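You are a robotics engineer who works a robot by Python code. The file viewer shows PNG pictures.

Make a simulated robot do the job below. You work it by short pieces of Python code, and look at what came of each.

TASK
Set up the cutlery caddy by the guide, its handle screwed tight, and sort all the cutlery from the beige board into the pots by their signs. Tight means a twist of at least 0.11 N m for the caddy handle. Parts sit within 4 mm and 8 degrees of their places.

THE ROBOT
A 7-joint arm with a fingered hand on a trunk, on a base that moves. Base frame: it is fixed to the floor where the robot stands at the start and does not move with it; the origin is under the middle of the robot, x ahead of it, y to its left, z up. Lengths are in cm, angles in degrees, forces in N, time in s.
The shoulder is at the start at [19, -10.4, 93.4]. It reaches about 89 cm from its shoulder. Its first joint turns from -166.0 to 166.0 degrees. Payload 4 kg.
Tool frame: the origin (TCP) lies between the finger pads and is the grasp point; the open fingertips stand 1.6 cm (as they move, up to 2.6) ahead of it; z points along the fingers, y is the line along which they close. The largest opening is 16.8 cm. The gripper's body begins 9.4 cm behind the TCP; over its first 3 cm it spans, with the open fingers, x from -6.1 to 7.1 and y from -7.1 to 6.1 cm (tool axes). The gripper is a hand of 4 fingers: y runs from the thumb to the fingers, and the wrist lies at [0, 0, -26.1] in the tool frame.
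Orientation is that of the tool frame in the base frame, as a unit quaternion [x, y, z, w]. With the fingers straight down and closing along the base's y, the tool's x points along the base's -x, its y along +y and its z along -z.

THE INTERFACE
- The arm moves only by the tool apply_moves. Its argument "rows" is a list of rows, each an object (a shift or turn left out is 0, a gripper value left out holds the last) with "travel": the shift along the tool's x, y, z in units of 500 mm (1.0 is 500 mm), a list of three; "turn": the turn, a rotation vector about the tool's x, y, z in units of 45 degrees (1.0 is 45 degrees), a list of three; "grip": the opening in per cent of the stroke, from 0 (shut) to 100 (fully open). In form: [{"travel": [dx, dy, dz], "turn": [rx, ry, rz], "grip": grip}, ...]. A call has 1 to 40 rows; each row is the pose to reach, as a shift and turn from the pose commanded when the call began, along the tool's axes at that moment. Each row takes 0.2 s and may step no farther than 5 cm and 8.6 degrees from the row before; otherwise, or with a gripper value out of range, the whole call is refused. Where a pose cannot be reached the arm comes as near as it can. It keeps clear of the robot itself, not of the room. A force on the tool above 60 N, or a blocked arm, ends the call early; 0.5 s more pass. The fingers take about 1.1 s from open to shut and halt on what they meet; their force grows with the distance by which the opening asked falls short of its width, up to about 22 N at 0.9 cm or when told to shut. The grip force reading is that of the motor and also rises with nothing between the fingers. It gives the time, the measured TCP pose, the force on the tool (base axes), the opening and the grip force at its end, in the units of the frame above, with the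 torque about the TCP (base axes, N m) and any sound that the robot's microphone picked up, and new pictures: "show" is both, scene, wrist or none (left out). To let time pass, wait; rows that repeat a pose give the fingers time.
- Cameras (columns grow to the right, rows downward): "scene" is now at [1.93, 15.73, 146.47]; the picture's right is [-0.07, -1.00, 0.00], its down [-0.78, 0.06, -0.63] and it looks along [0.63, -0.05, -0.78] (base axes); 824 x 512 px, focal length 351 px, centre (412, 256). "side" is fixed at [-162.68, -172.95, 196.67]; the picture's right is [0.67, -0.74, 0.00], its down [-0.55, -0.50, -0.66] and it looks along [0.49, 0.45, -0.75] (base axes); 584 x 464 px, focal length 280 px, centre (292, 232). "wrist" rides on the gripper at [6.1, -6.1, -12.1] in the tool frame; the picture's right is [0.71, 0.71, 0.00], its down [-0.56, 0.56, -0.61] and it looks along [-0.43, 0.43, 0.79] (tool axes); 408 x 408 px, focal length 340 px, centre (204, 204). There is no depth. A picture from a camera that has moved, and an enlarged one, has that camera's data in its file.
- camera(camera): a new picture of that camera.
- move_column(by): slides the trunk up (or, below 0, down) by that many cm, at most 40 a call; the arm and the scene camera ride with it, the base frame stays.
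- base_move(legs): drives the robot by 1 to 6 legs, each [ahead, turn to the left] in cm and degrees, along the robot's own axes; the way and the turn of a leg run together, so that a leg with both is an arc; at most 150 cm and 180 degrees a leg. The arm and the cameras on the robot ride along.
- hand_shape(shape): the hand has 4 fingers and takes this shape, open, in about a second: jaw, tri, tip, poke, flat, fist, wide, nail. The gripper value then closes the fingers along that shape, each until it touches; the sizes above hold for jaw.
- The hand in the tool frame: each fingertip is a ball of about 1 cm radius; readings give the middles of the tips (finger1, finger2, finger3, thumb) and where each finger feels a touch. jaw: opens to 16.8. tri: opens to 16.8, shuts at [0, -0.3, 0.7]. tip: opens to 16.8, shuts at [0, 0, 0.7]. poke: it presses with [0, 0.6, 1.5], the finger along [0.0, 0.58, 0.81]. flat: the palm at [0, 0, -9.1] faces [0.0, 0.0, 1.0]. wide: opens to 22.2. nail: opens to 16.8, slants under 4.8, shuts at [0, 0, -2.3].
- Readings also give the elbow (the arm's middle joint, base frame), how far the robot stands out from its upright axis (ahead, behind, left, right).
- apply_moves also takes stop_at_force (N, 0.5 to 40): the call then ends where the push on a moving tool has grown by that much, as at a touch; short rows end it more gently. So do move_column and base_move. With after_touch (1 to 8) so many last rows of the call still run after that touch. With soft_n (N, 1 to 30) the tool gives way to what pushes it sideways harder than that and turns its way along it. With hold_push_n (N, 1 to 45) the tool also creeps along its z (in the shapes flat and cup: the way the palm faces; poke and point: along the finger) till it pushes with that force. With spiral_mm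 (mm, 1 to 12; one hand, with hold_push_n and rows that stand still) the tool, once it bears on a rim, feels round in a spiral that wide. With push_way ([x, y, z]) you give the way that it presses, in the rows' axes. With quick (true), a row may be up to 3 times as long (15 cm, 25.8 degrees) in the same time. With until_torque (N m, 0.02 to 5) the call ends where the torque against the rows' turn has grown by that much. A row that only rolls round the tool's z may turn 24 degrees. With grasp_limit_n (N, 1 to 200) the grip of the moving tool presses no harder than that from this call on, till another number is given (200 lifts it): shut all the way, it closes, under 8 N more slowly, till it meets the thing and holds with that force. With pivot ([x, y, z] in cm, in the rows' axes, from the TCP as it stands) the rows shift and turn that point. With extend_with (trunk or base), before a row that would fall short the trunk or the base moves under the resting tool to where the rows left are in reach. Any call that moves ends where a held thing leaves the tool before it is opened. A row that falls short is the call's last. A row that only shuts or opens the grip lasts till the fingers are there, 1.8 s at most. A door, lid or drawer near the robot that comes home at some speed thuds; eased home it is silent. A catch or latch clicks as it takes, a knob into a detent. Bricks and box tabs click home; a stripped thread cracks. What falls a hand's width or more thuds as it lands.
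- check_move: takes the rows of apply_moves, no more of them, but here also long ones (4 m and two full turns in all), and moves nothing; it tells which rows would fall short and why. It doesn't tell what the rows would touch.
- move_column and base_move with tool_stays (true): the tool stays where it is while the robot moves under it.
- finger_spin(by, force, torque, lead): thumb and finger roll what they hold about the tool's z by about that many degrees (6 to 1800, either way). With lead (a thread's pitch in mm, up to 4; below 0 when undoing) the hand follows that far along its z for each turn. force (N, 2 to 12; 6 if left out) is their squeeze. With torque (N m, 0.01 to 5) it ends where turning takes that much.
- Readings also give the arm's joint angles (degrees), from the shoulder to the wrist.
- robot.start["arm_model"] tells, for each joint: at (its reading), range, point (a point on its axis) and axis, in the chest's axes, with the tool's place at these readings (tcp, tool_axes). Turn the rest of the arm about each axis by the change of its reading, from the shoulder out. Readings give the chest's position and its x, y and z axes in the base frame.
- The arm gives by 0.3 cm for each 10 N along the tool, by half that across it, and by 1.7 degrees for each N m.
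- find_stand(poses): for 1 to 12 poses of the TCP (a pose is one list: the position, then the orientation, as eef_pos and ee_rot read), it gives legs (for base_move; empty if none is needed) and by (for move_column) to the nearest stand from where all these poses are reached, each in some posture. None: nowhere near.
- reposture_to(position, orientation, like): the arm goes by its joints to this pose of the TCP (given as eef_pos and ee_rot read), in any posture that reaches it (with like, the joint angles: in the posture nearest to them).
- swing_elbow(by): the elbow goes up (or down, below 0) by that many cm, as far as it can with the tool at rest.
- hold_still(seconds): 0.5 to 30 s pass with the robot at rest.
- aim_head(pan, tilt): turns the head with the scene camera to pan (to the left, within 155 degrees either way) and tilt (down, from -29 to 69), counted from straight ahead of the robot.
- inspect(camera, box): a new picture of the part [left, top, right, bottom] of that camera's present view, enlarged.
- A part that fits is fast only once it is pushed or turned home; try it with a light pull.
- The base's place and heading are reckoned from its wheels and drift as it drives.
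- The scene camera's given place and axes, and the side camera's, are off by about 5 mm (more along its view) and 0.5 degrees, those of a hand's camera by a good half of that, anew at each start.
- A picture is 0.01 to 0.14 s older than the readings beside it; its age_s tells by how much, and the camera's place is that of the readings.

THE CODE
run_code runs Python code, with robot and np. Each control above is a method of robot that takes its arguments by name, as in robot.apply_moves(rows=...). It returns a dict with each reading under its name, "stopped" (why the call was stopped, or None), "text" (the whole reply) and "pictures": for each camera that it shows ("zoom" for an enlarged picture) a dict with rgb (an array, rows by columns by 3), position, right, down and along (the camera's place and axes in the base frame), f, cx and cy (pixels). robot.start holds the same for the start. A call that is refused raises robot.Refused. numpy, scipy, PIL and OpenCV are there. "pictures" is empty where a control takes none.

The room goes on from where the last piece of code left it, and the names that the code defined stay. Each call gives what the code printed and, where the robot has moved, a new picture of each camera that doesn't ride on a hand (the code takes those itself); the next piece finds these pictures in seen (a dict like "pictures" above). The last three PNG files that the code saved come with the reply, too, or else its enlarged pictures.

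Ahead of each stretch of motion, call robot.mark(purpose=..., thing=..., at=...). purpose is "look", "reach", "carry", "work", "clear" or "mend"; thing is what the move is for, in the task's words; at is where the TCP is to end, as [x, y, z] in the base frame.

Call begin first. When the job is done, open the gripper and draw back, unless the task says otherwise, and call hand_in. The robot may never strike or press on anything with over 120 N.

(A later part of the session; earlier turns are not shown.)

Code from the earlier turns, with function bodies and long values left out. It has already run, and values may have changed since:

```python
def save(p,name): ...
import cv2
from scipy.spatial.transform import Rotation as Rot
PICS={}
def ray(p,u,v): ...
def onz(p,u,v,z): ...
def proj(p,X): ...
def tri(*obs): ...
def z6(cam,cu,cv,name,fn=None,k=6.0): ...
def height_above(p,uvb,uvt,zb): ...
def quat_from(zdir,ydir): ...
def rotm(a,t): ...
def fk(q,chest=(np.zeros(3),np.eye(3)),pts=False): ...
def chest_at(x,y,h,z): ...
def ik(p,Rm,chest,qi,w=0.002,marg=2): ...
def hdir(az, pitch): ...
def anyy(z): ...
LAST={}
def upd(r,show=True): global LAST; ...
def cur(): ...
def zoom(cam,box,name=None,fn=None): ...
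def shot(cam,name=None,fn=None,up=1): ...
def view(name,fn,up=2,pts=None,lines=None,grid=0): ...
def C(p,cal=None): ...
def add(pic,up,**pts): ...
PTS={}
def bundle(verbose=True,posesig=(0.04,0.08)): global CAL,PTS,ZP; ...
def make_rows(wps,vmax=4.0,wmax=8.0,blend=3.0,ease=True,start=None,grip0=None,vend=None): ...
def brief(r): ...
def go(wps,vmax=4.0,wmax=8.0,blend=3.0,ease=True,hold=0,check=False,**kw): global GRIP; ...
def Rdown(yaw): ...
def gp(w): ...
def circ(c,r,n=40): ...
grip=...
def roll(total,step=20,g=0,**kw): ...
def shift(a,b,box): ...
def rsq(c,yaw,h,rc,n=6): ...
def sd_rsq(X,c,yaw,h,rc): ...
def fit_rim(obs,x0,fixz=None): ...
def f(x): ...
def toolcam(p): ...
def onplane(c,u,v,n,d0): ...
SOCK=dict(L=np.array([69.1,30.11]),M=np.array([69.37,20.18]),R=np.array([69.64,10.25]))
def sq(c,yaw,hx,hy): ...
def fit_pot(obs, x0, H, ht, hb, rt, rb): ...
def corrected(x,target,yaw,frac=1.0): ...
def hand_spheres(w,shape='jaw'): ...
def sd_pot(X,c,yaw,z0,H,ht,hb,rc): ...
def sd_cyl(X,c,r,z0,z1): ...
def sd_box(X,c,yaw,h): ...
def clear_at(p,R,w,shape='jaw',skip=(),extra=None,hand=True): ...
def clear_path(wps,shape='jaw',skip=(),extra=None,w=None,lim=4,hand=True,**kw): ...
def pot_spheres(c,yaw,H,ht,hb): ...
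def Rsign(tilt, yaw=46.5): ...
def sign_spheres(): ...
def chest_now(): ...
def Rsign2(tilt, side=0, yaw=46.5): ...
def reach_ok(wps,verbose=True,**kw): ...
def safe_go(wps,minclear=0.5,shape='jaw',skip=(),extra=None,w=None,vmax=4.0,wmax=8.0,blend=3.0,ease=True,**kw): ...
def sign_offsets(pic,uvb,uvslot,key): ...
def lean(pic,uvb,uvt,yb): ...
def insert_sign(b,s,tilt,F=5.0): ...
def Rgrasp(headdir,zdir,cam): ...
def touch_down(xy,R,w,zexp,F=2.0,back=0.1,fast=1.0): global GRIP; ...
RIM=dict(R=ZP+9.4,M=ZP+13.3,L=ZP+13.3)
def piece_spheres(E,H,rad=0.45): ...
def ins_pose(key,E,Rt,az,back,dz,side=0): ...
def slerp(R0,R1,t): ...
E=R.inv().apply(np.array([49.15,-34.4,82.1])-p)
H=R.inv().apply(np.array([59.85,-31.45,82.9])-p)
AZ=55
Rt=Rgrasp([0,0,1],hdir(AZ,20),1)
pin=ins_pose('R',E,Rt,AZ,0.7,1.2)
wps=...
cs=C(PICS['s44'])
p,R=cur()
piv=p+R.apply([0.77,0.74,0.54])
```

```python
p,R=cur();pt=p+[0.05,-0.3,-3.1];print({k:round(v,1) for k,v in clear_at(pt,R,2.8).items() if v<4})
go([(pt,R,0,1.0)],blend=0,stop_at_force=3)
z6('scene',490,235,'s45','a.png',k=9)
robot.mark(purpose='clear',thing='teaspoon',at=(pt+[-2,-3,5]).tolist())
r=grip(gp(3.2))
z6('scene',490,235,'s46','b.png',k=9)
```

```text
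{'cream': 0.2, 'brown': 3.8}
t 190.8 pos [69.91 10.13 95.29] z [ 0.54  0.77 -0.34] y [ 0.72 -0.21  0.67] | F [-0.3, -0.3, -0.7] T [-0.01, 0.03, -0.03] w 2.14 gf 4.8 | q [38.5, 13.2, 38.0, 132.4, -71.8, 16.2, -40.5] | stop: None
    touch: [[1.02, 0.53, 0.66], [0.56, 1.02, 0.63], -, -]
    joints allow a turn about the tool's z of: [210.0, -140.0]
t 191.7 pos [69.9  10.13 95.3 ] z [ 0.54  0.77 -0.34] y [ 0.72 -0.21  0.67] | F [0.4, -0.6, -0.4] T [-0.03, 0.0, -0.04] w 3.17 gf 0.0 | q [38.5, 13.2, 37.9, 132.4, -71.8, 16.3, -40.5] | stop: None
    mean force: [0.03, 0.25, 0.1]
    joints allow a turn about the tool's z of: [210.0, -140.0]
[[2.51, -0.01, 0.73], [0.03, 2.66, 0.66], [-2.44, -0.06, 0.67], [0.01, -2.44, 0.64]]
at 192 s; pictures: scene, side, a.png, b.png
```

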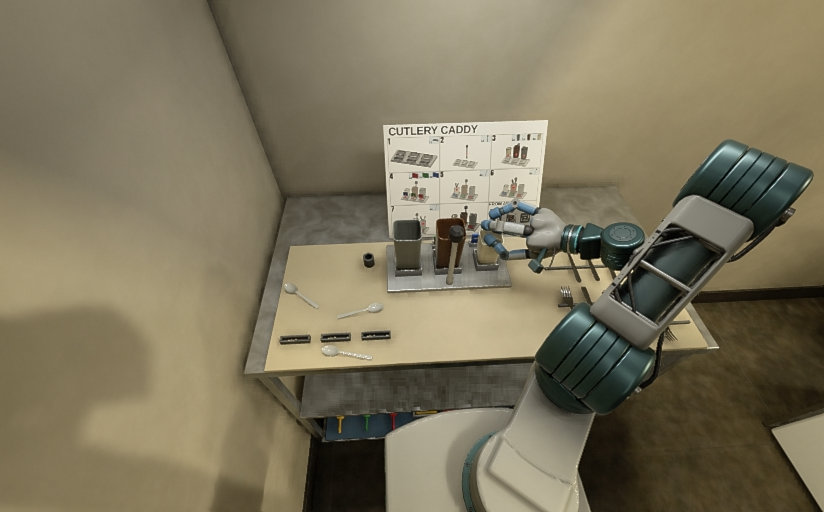

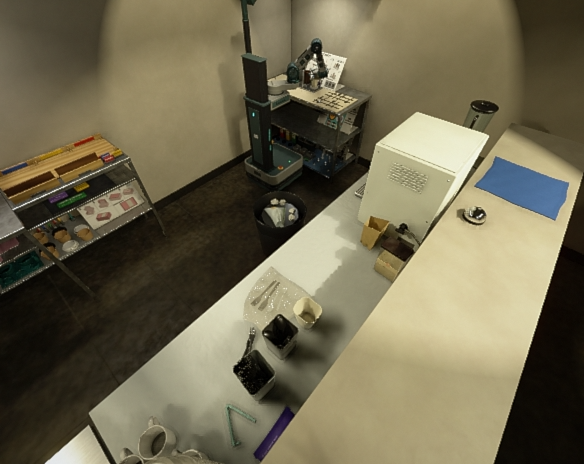

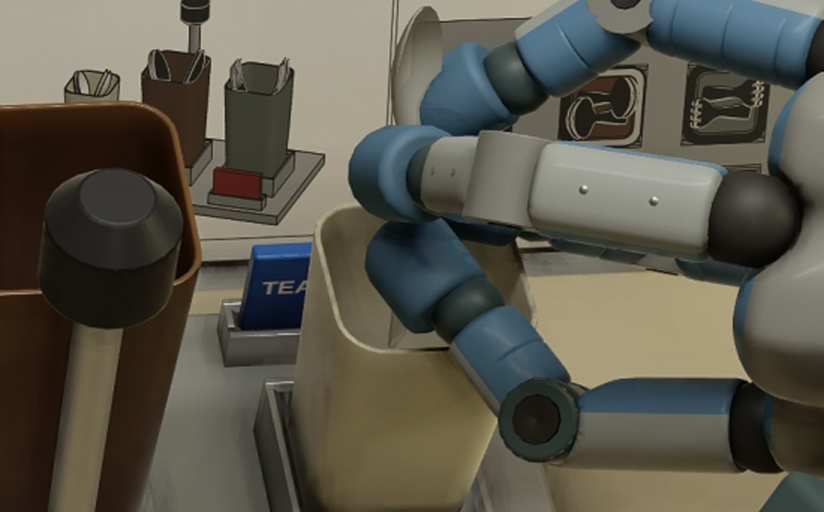

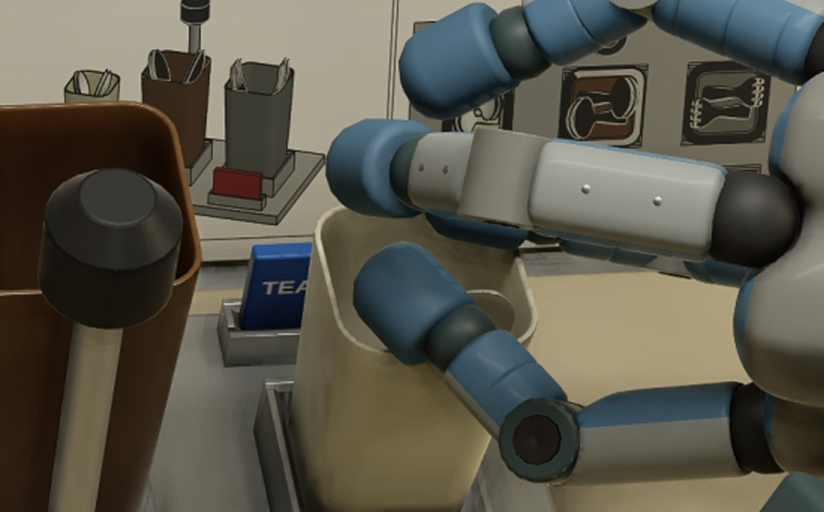

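```python
def Rnail(head,zdir,s):
    z=np.array(zdir,float);z/=np.linalg.norm(z);x=np.array(head,float)*s;x-=z*(x@z);x/=np.linalg.norm(x)
    return quat_from(z,np.cross(z,x))
TS={2:(PTS['t2end'].copy(),PTS['t2tip'].copy()),3:(PTS['t3end'].copy(),PTS['t3tip'].copy()),1:(onz(C(PICS['s23B']),312,167,81.48),PTS['t1tip'].copy())}
def tdir(k):
    d=(TS[k][1]-TS[k][0])*[1,1,0];return d/np.linalg.norm(d)
for k in TS: print(k,TS[k],np.linalg.norm(TS[k][1]-TS[k][0]).round(2),np.degrees(np.arctan2(*tdir(k)[1::-1])).round(1))
p,R=cur();g2=TS[2][0]+tdir(2)*6.2;Rg=Rnail(tdir(2),[0,0,-1],-1);ph=np.array([g2[0],g2[1],89])
wps=[(p+[-0.2,-0.3,3.0],R,gp(3.2),1.5),([62,7,101],slerp(R,Rg,0.25),gp(3.2),3.5),([53,20,99],slerp(R,Rg,0.65),gp(4)),(ph+[-1,-3,2.5],slerp(R,Rg,0.97),gp(6)),(ph,Rg,gp(7),2.5)]
robot.mark(purpose='reach',thing='teaspoon',at=[g2[0],g2[1],82.5])
print({k:round(v,1) for k,v in clear_at(ph,Rg,16.8,'nail').items() if v<6})
if safe_go(wps,minclear=0.0):
    r=upd(robot.hand_shape(shape='nail'));GRIP=100
    shot('wrist','w47','a.png',2);z6('scene',470,240,'s47','b.png',k=6)
```

```text
2 (array([55.31, 46.9 , 81.48]), array([57.81, 36.09, 81.77])) 11.09 -77.0
3 (array([45.22, 38.39, 81.46]), array([47.22, 49.36, 81.74])) 11.15 79.6
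1 (array([58.02, 51.62, 81.48]), array([64.6, 60.7, 81.8])) 11.22 54.1
{'cup': 4.8, 'grey': 5.5}
16 rows; clearances: {'knob': (3.1, 8), 'cream': (0.4, 0), 'brown': (3.8, 0)}
t 195.8 pos [56.7  40.8  89.06] z [-0. -0. -1.] y [ 0.98  0.22 -0.  ] | F [0.6, 0.4, 0.2] T [0.01, 0.0, 0.02] w 6.86 gf 0.1 | q [17.6, -70.0, 21.4, 110.5, -0.2, 48.2, 42.2] | stop: None
    joints allow a turn about the tool's z of: [130.0, -210.0]
time_s: 196.7
eef_pos: [56.71, 40.84, 89.03]
ee_rot: [0.623, 0.782, 0.0, -0.002]
force: [0.2, 0.1, -0.1]
ft_torque: [0.0, 0.01, -0.03]
width: 16.75
grip_force: 0.0
shape: nail
fingertips: [[11.74, 0.04, -0.65], [-0.03, 9.07, 0.71], [-11.73, 0.04, -0.77], [-0.03, -9.14, 0.66]]
joint angles: [17.6, -70.0, 21.4, 110.5, -0.2, 48.0, 42.2]
elbow: [43.08, 21.32, 131.65]
trunk travel left (down, up): [-56.7, 2.3]
robot x, y, heading: [13.27, 15.14, 2.5]
stands out: [54.4, 26.1, 37.1, 26.7]
chest position: [13.7, 14.97, 108.35]
chest axes: [[0.9991, 0.0434, 0.0], [-0.0434, 0.9991, -0.0001], [0.0, 0.0001, 1.0]]
head pan, tilt: [-4.2, 51.0]
at 197 s; pictures: scene, side, a.png, b.png
```

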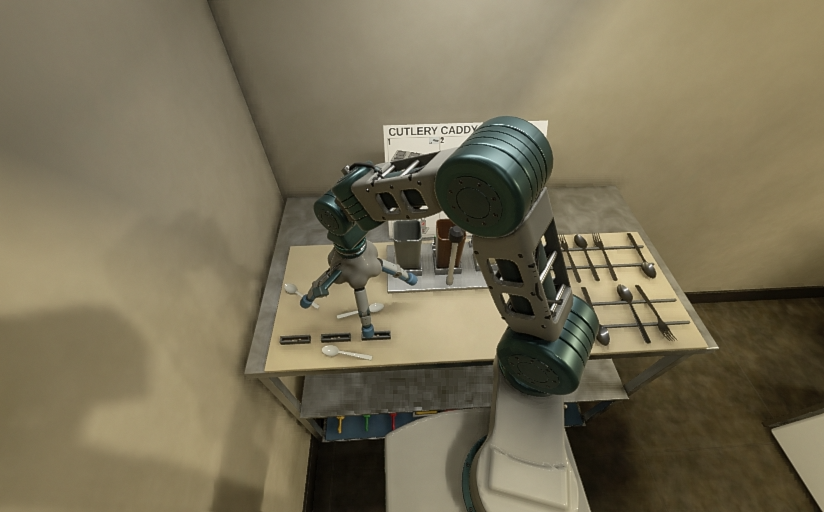

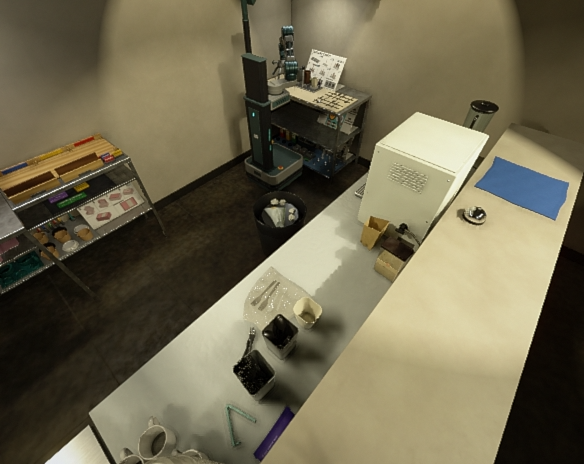

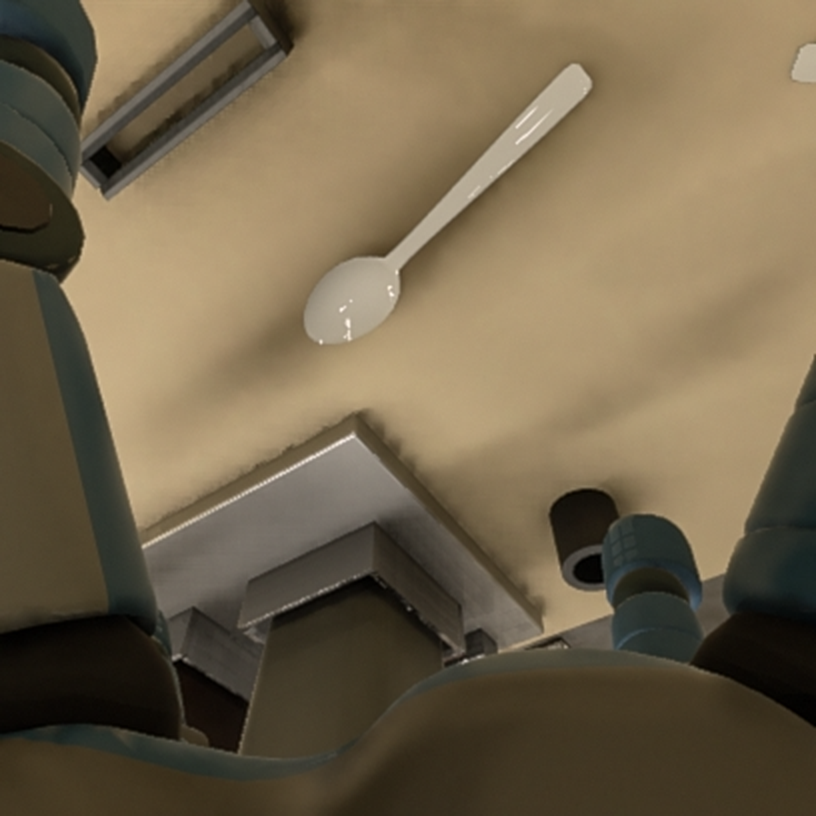

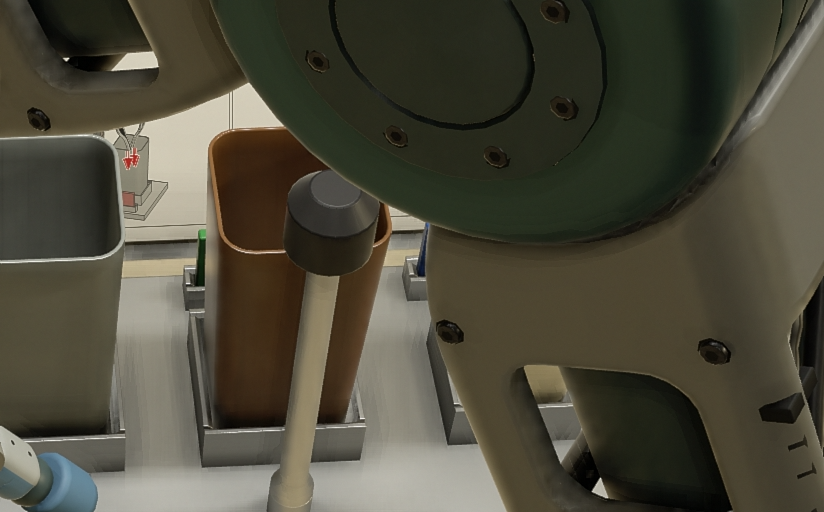

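```python
cw=C(PICS['w47']);cs=C(PICS['s23B'])
print('end',tri((cw,585/2,72/2),(C(PICS['w2c']),84,286),(cs,426,225)),onz(cw,585/2,72/2,81.48))
print('neck',tri((cw,392/2,264/2),(C(PICS['w2c']),151/2,287/2),(cs,611,177)),tri((cw,392/2,264/2),(C(PICS['w3b']),357/2,183/2)))
e2=onz(cw,585/2,72/2,81.48);n2=onz(cw,392/2,264/2,81.85);print(e2,n2,np.linalg.norm(n2-e2))
d2=(n2-e2)*[1,1,0];d2/=np.linalg.norm(d2);g2=e2+d2*6.0;Rg=Rnail(d2,[0,0,-1],-1)
go([([g2[0],g2[1],85.0],Rg,gp(1.7),0.7)],ease=False,hold=1)
print(LAST['fingertips'])
shot('wrist','w48','a.png',2);z6('scene',362,295,'s48','b.png',k=5)
```

```text
end (array([55.36, 47.03, 81.3 ]), [0.16, 0.03, 0.15]) [55.29 47.17 81.48]
neck (array([57.07, 39.87, 81.69]), [0.12, 0.07, 0.12]) (array([56.99, 39.98, 81.89]), [0.07, 0.07])
[55.29 47.17 81.48] [57.04 40.03 81.85] 7.360735209448459
t 198.6 pos [56.71 41.29 85.07] z [-0.  0. -1.] y [ 0.97  0.24 -0.  ] | F [0.0, -0.8, -0.5] T [0.0, 0.02, 0.02] w 4.35 gf 0.0 | q [17.0, -69.7, 27.0, 111.4, -0.2, 41.6, 41.4] | stop: None
    joints allow a turn about the tool's z of: [130.0, -210.0]
[[12.41, -0.02, -1.3], [-0.03, 3.16, -2.01], [-12.43, -0.1, -1.33], [0.0, -2.75, -2.23]]
at 199 s; pictures: scene, side, a.png, b.png
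```

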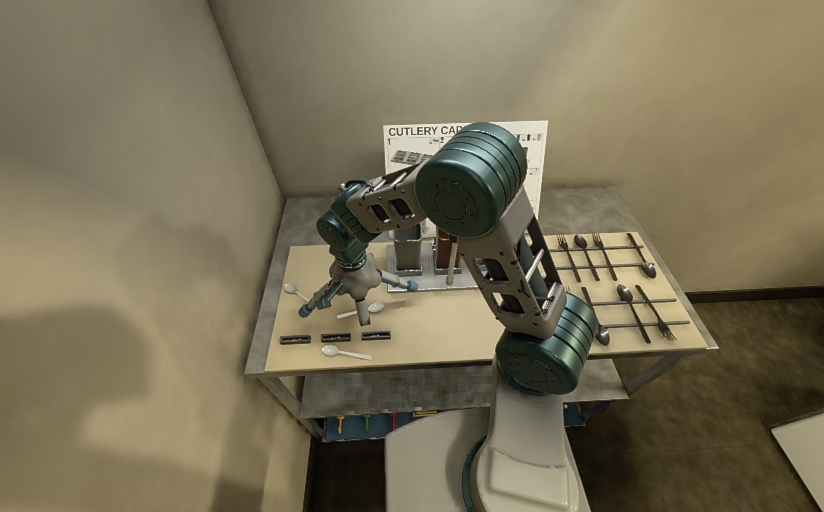

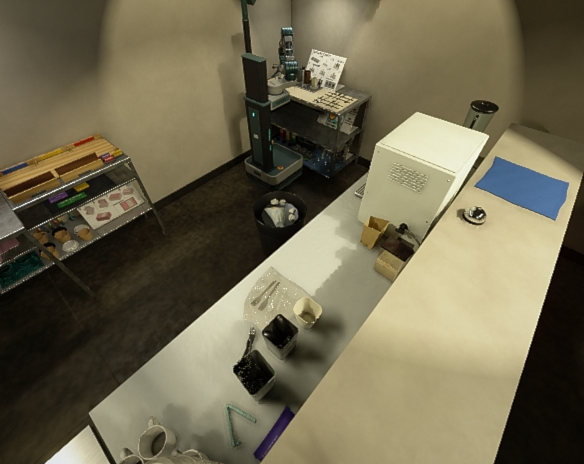

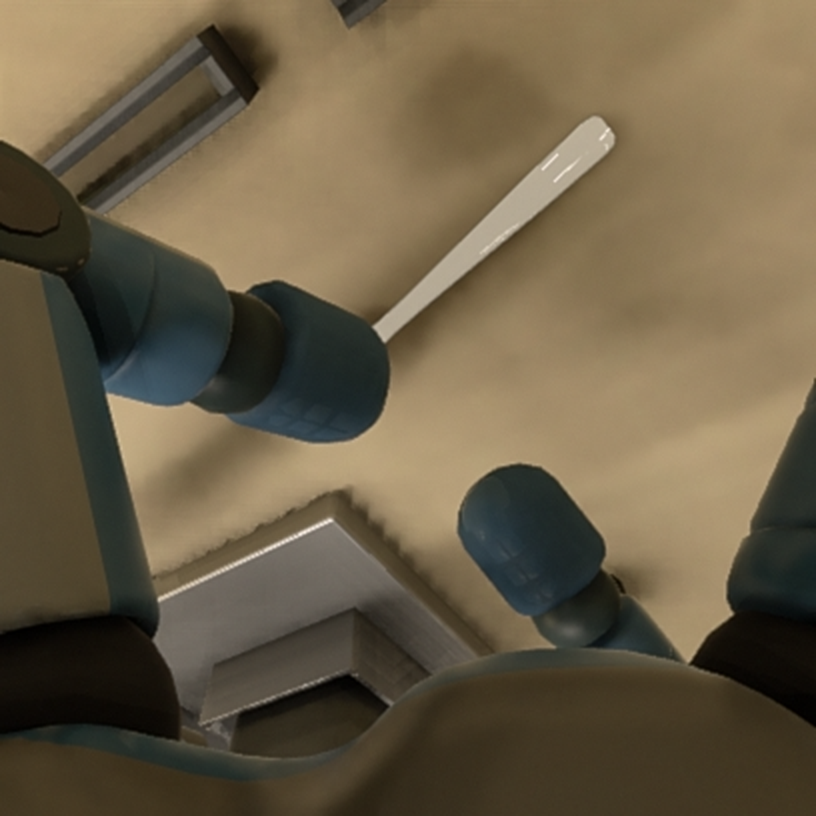

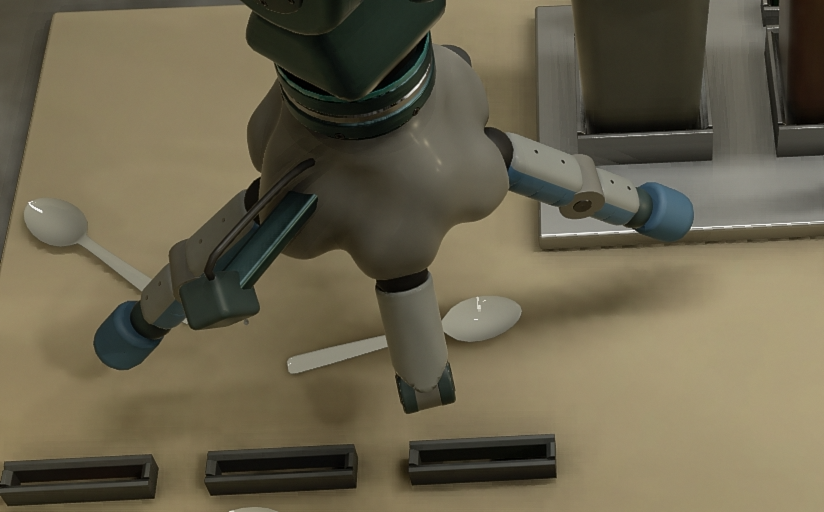

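```python
r=upd(robot.hold_still(seconds=0.5),False);brief(r);print(r['fingertips'])
shot('wrist','w49','a.png',2)
zoom('side',[262,62,310,100],'sd49','b.png')
```

```text
t 199.5 pos [56.71 41.29 85.08] z [-0.  0. -1.] y [ 0.97  0.24 -0.  ] | F [-0.6, -0.8, -0.2] T [0.0, -0.01, -0.02] w 1.94 gf 3.4 | q [17.0, -69.7, 27.0, 111.4, -0.2, 41.6, 41.4] | stop: None
    mean force: [0.09, 0.18, -0.13]
[[12.41, 0.03, -1.17], [0.07, 2.03, -2.42], [-12.43, -0.1, -1.33], [0.01, -1.85, -2.41]]
at 199 s; pictures: scene, side, a.png, b.png
```

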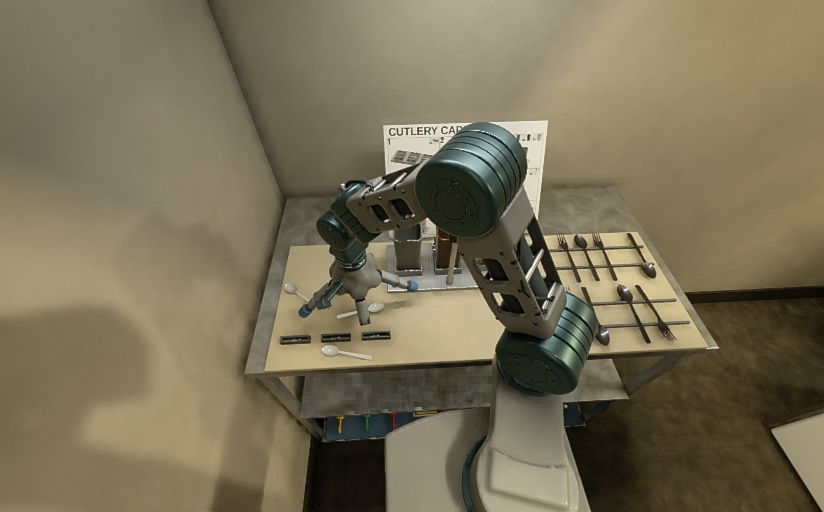

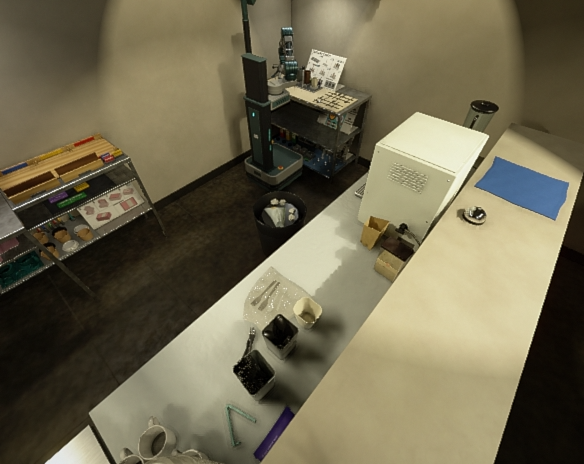

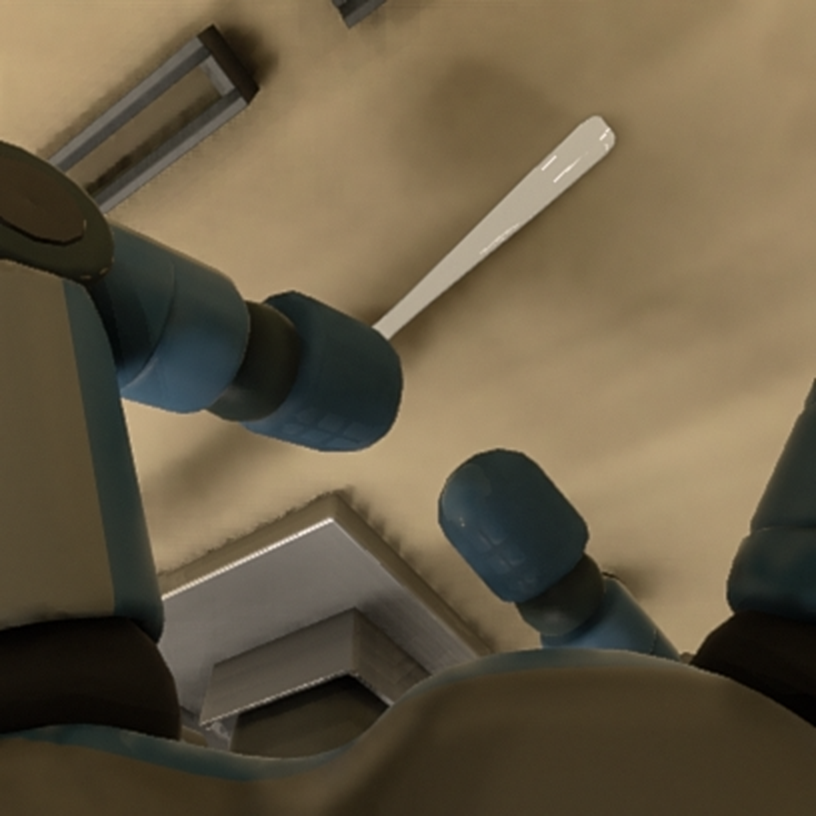

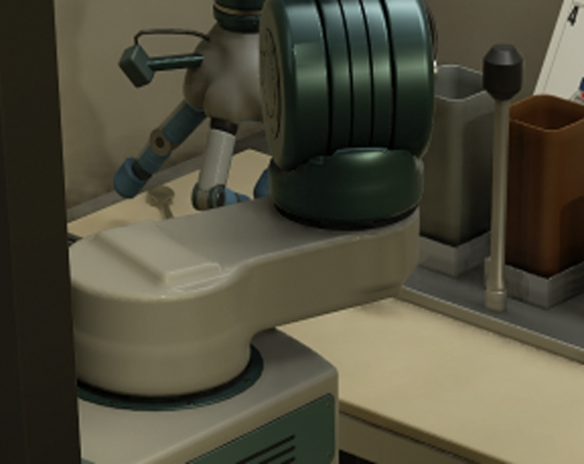

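```python
p,R=cur()
r=go([([g2[0],g2[1],81.6],R,gp(1.7),1.2),([g2[0],g2[1],79.6],R,gp(1.7),0.25)],blend=0,ease=False,stop_at_force=3)
print(r['fingertips'])
shot('wrist','w50','a.png',2);z6('scene',362,305,'s50','b.png',k=5)
```

```text
t 202.5 pos [56.74 41.5  80.77] z [-0.  0. -1.] y [ 0.97  0.24 -0.  ] | F [-0.7, -1.1, 1.7] T [-0.01, -0.01, 0.03] w 1.73 gf 0.1 | q [16.3, -69.1, 33.4, 111.9, -0.1, 34.7, 41.4] | stop: stopped in row 8: the force on the tool changed by as much as was asked; the commanded pose now lies on the row's line, as far along as the tool got
    touch: [[12.42, 0.03, -0.46], -, [-12.48, 0.03, -0.46], -]
    joints allow a turn about the tool's z of: [130.0, -210.0]
    stopped in row 8: the force on the tool changed by as much as was asked; the commanded pose now lies on the row's line, as far along as the tool got
[[12.38, -0.03, -1.29], [0.01, 1.76, -2.45], [-12.5, 0.01, -1.31], [-0.02, -1.75, -2.35]]
at 202 s; pictures: scene, side, a.png, b.png
```

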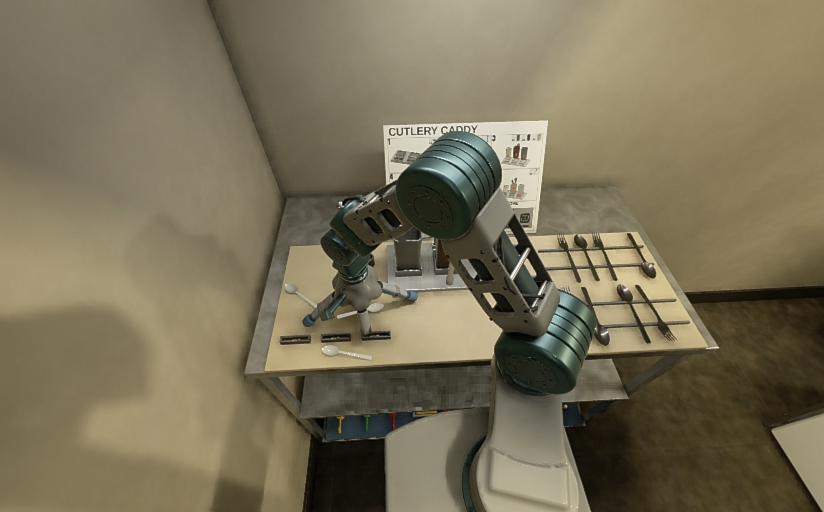

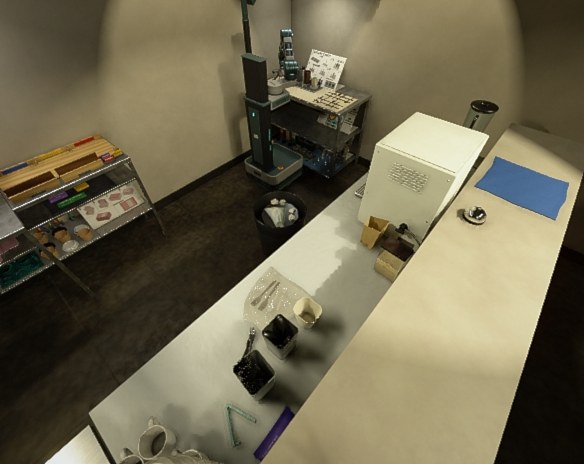

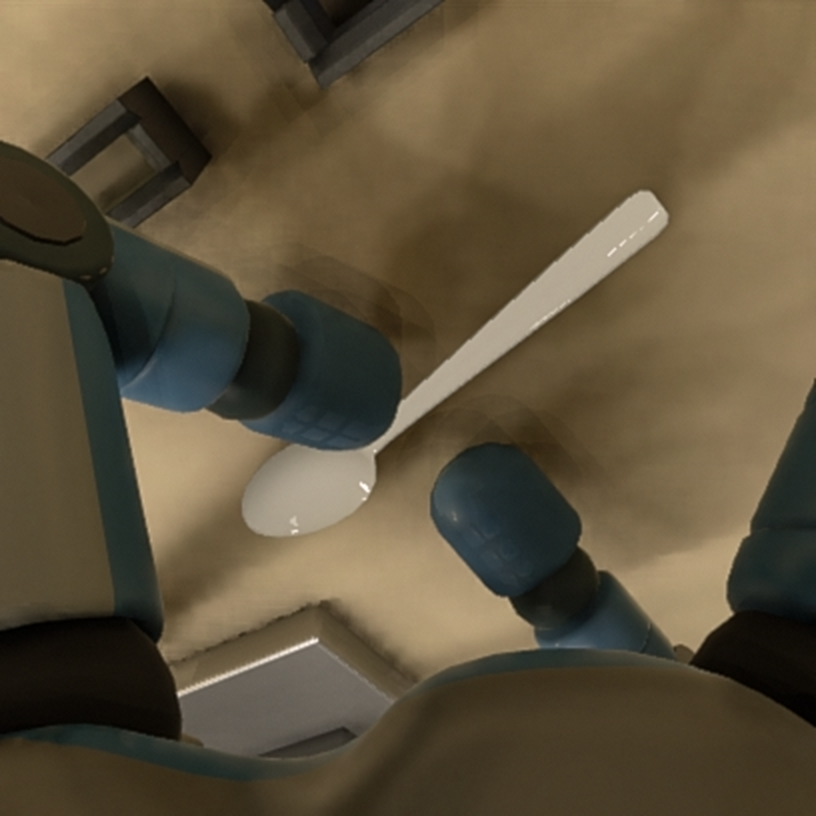

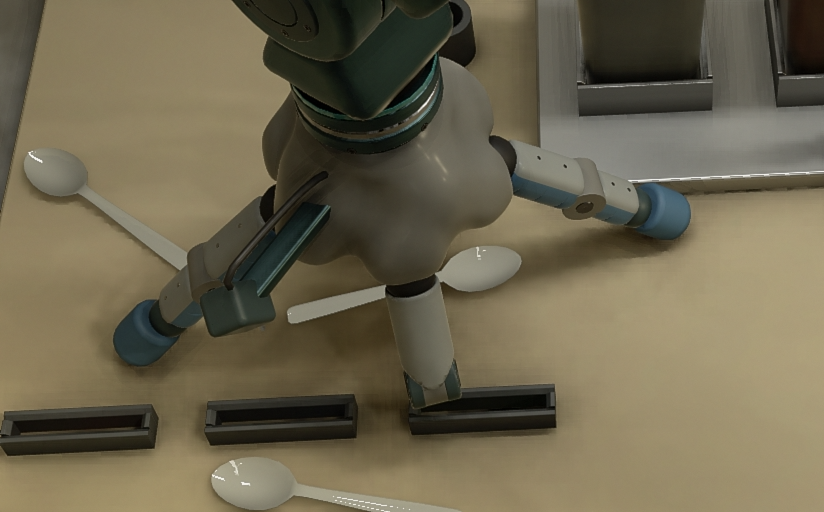

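```python
ZT=81.25
cw=C(PICS['w50'])
print('neck',tri((cw,374/2,452/2),(C(PICS['w2c']),151/2,287/2),(C(PICS['w3b']),357/2,183/2)),'tip',tri((cw,256/2,529/2),(C(PICS['w2c']),140/2,106/2),(C(PICS['w3b']),459/2,47/2)))
def fit_ellipse(pic,up,uvs,z):
    c=C(PICS[pic]);X=np.array([onz(c,u/up,v/up,z)[:2] for u,v in uvs],np.float32);(cx,cy),(a,b),ang=cv2.fitEllipse(X)
    print('ellipse',round(cx,2),round(cy,2),'axes',round(a,2),round(b,2),'long axis at',round(ang+90,1));return np.array([cx,cy])
b2=fit_ellipse('w47',2,[(370,257),(340,264),(315,286),(304,315),(312,339),(335,345),(365,335),(390,311),(400,285)],81.8)
robot.mark(purpose='mend',thing='teaspoon',at=[56.7,41.4,86])
p,R=cur();go([(p+[0,0,5.2],R,gp(1.7),2.0)])
r=upd(robot.hand_shape(shape='jaw'),False);GRIP=100;brief(r)
Rg=Rgrasp(d2,[0,0,-1],2)
robot.mark(purpose='reach',thing='teaspoon',at=[b2[0],b2[1],82.8])
p,R=cur()
wps=[(p+[0,-0.3,0],slerp(R,Rg,0.4),gp(8),2),([b2[0],b2[1],85.2],Rg,gp(4.8),1.5)]
if safe_go(wps,minclear=0.8,blend=1,hold=1):
    zoom('wrist',[110,70,310,270],'w51');view('w51','a.png',pts=[[b2[0],b2[1],81.8]])
```

```text
neck (array([57.05, 39.96, 81.84]), [0.23, 0.15, 0.11]) tip (array([57.86, 36.18, 81.65]), [0.14, 0.05, 0.11])
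ellipse 57.47 38.17 axes 2.39 3.77 long axis at 104.1
t 203.7 pos [56.55 41.2  85.93] z [-0.  0. -1.] y [0.97 0.24 0.  ] | F [0.5, -0.1, 0.3] T [-0.02, 0.04, 0.03] w 1.73 gf 0.0 | q [16.1, -68.8, 25.4, 111.9, -0.2, 42.7, 41.4] | stop: None
    joints allow a turn about the tool's z of: [130.0, -210.0]
t 204.6 pos [56.55 41.19 85.9 ] z [-0.  0. -1.] y [ 0.97  0.24 -0.  ] | F [0.1, 0.0, -0.5] T [0.01, 0.04, 0.02] w 16.55 gf 0.0 | q [16.1, -68.7, 25.5, 111.8, -0.2, 42.7, 41.4] | stop: None
7 rows; clearances: {'table': (2.3, 6), 'cup': (3.7, 0), 'plate': (1.5, 6), 'sockets': (3.9, 6), 'grey': (2.8, 6)}
t 206.7 pos [57.53 38.45 85.28] z [ 0.   -0.01 -1.  ] y [ 0.86 -0.52  0.  ] | F [0.0, 0.0, -0.3] T [0.01, 0.01, 0.0] w 5.02 gf 5.0 | q [15.7, -64.7, 23.4, 116.9, 0.5, 39.9, 82.4] | stop: None
    joints allow a turn about the tool's z of: [90.0, -250.0]
at 207 s; pictures: scene, side, a.png
```

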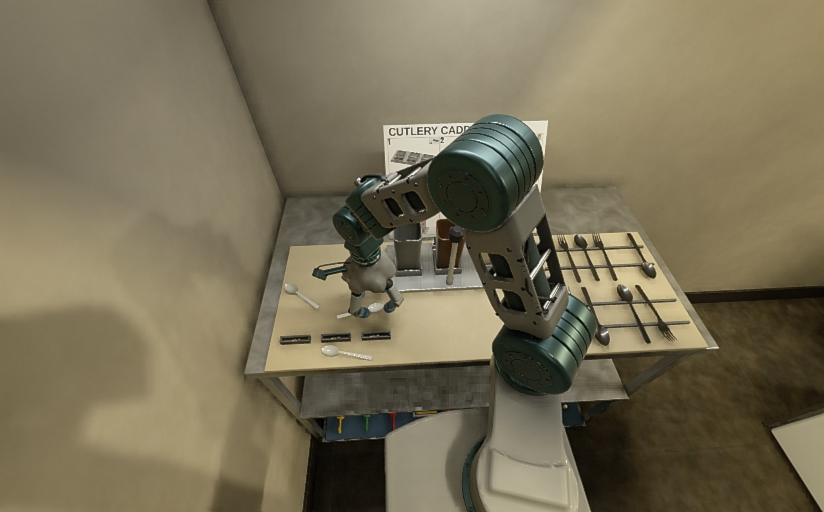

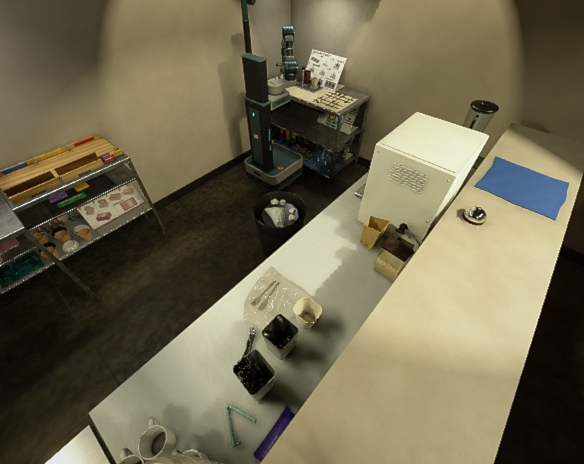

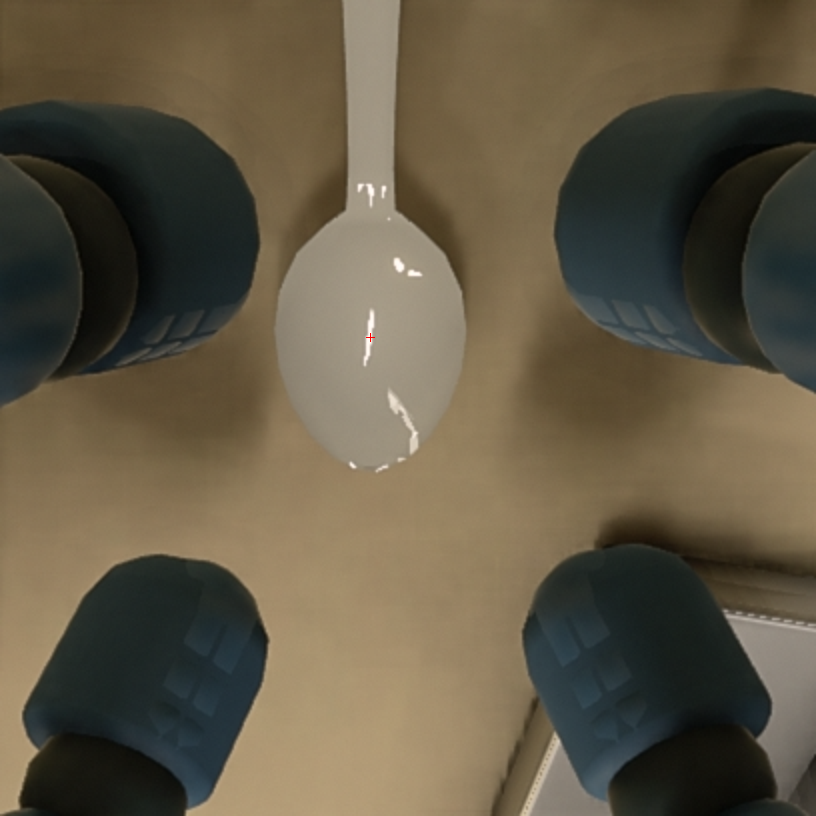

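```python
r=touch_down(b2,Rg,4.2,82.76,F=1.5,back=0.03,fast=0.6)
print(r['fingertips'])
zoom('wrist',[110,70,310,270],'w52');view('w52','a.png',pts=[[b2[0],b2[1],81.8]])
r=grip(0,grasp_limit_n=3)
zoom('wrist',[110,70,310,270],'w53');view('w53','b.png')
```

```text
t 208.9 pos [57.54 38.06 83.04] z [ 0.  0. -1.] y [ 0.86 -0.52  0.  ] | F [0.3, 0.7, 0.9] T [-0.02, 0.05, 0.01] w 4.27 gf 0.1 | q [16.1, -64.6, 26.4, 118.2, 0.1, 35.3, 82.1] | stop: None
    joints allow a turn about the tool's z of: [90.0, -250.0]
    a touch in row 5; it went on from row 9
[[3.04, 0.03, 0.6], [-0.05, 3.02, 0.55], [-2.98, 0.04, 0.65], [-0.04, -3.04, 0.55]]
t 209.7 pos [57.53 38.07 83.06] z [ 0.  0. -1.] y [ 0.86 -0.52 -0.  ] | F [-0.5, 0.9, 1.0] T [0.03, 0.01, 0.01] w 2.8 gf 0.0 | q [16.1, -64.6, 26.4, 118.2, 0.0, 35.3, 82.1] | stop: None
    mean force: [-0.05, 0.0, 0.2]
    touch: [-, -, -, [-0.26, -2.33, 1.82]]
    joints allow a turn about the tool's z of: [90.0, -250.0]
[[2.49, -0.02, 0.56], [0.01, 2.3, 0.52], [-2.35, 0.0, 0.59], [0.01, -2.22, 0.61]]
at 210 s; pictures: scene, side, a.png, b.png
```

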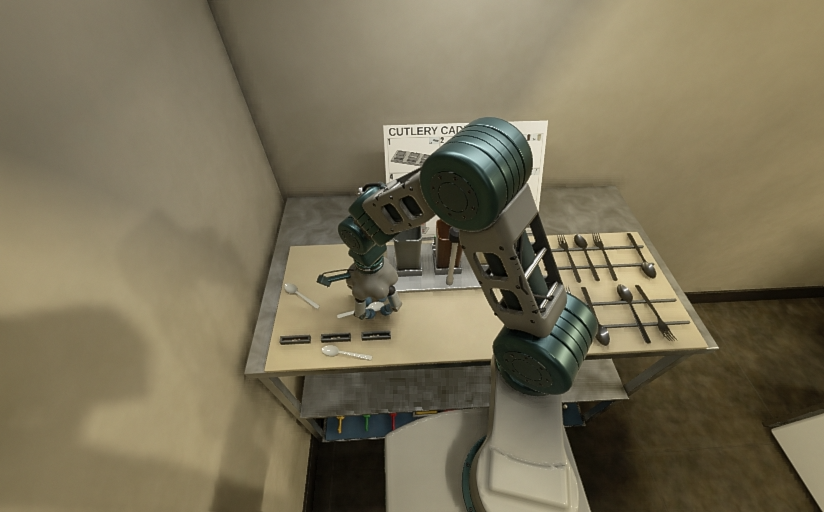

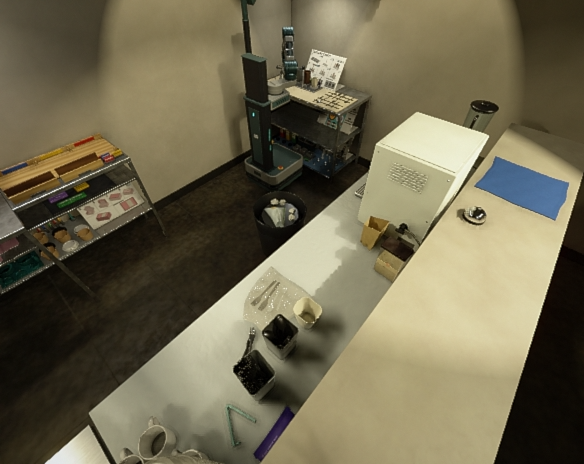

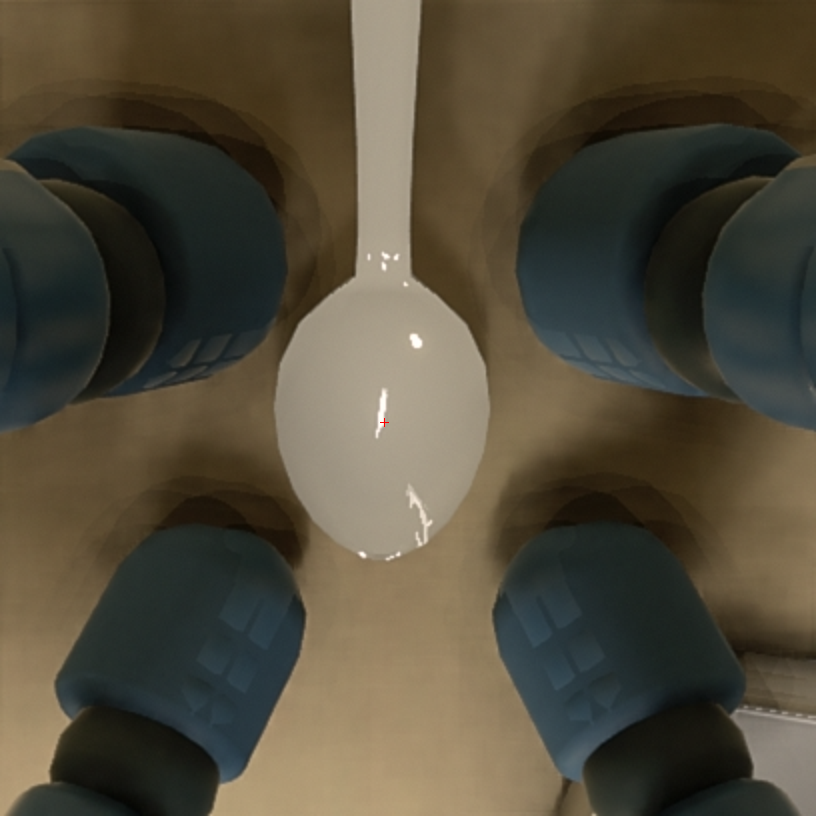

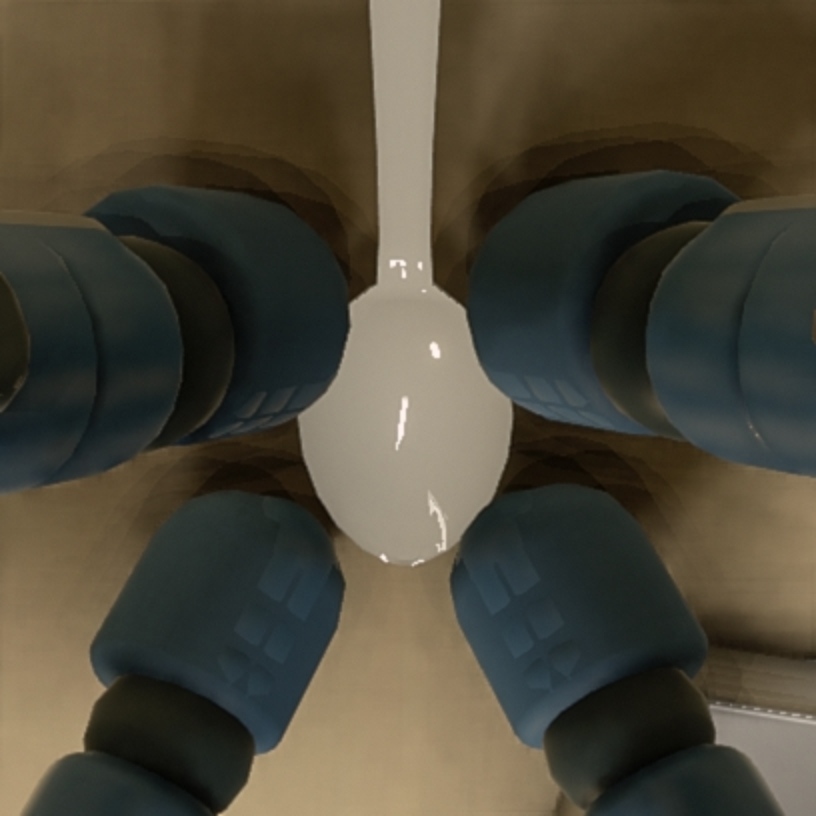

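```python
r=grip(0,n=3)
zoom('wrist',[110,70,310,270],'w54');view('w54','b.png')
```

```text
t 210.6 pos [57.56 38.06 83.09] z [ 0. -0. -1.] y [ 0.86 -0.52  0.  ] | F [0.3, 0.9, 1.8] T [0.03, 0.01, 0.0] w 1.98 gf 3.3 | q [16.1, -64.6, 26.3, 118.1, 0.1, 35.4, 82.1] | stop: None
    mean force: [0.2, 0.43, 2.11]
    touch: [[1.14, -0.38, 0.68], [-0.27, 1.02, 0.75], [-1.52, 0.18, 1.46], [0.2, -1.55, 1.52]]
    joints allow a turn about the tool's z of: [90.0, -250.0]
[[1.77, -0.03, 0.67], [-0.02, 1.82, 0.57], [-1.64, 0.05, 0.53], [-0.02, -1.74, 0.63]]
at 211 s; pictures: scene, side, b.png
```

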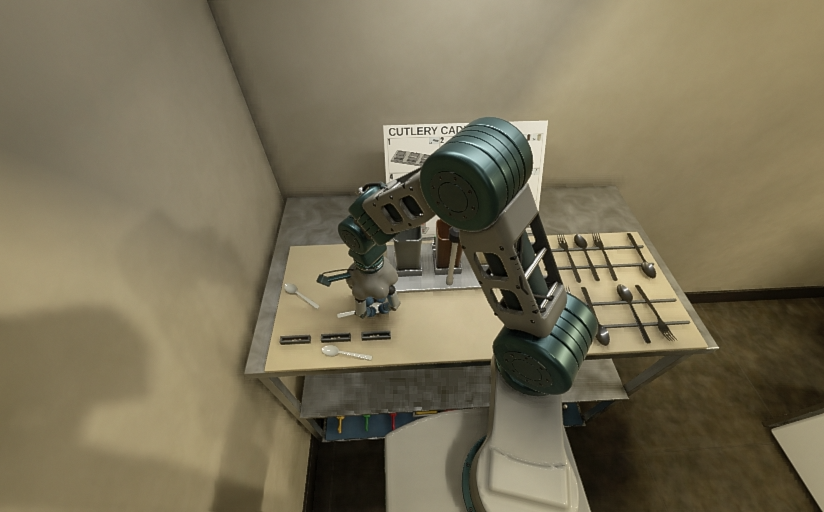

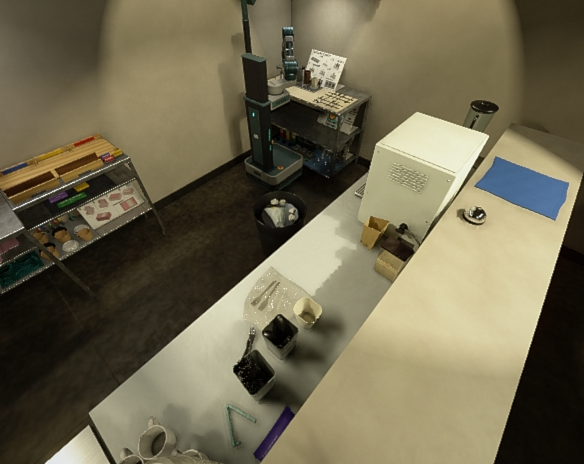

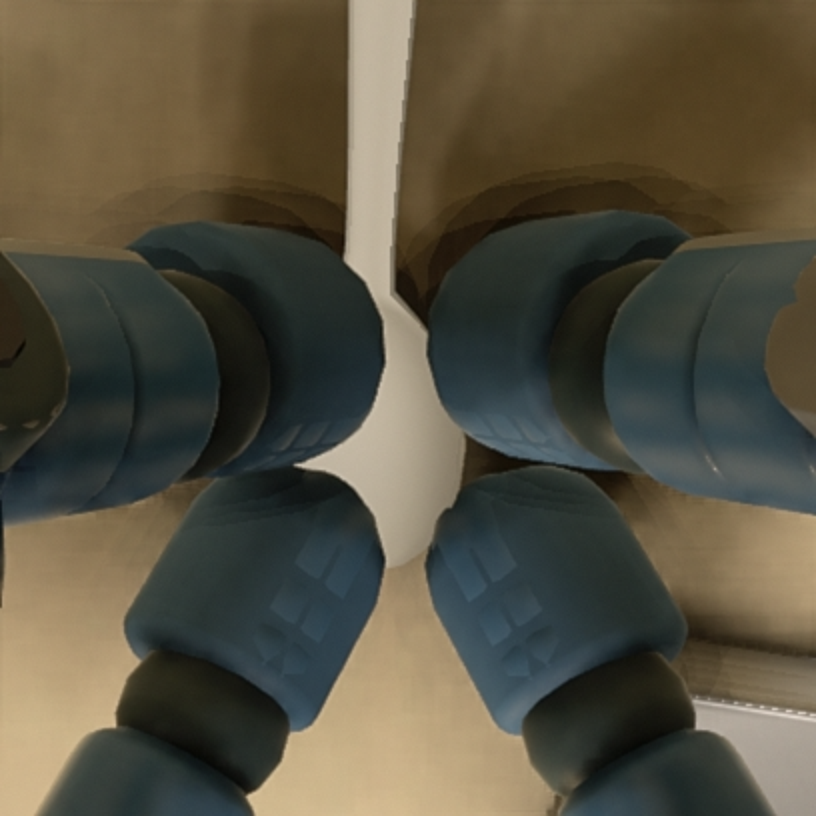

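```python
p,R=cur()
r=go([(p+[0,0,0.5],R,0,0.1)],blend=0,ease=False,grasp_limit_n=5,hold=1)
print(r['fingertips'])
zoom('wrist',[110,70,310,270],'w55');view('w55','b.png')
```

```text
t 211.9 pos [57.54 38.02 83.44] z [ 0. -0. -1.] y [ 0.86 -0.52  0.  ] | F [-0.5, -0.2, 0.9] T [-0.02, -0.02, 0.02] w 1.93 gf 3.6 | q [16.1, -64.6, 25.5, 118.1, 0.1, 36.3, 82.1] | stop: None
    touch: [[1.01, -0.42, 0.67], [-0.38, 1.01, 0.7], [-1.67, 0.06, 1.49], [0.27, -1.64, 1.52]]
    joints allow a turn about the tool's z of: [90.0, -250.0]
[[1.72, -0.05, 0.5], [0.01, 1.73, 0.56], [-1.64, 0.05, 0.53], [0.08, -1.68, 0.61]]
at 212 s; pictures: scene, side, b.png
```

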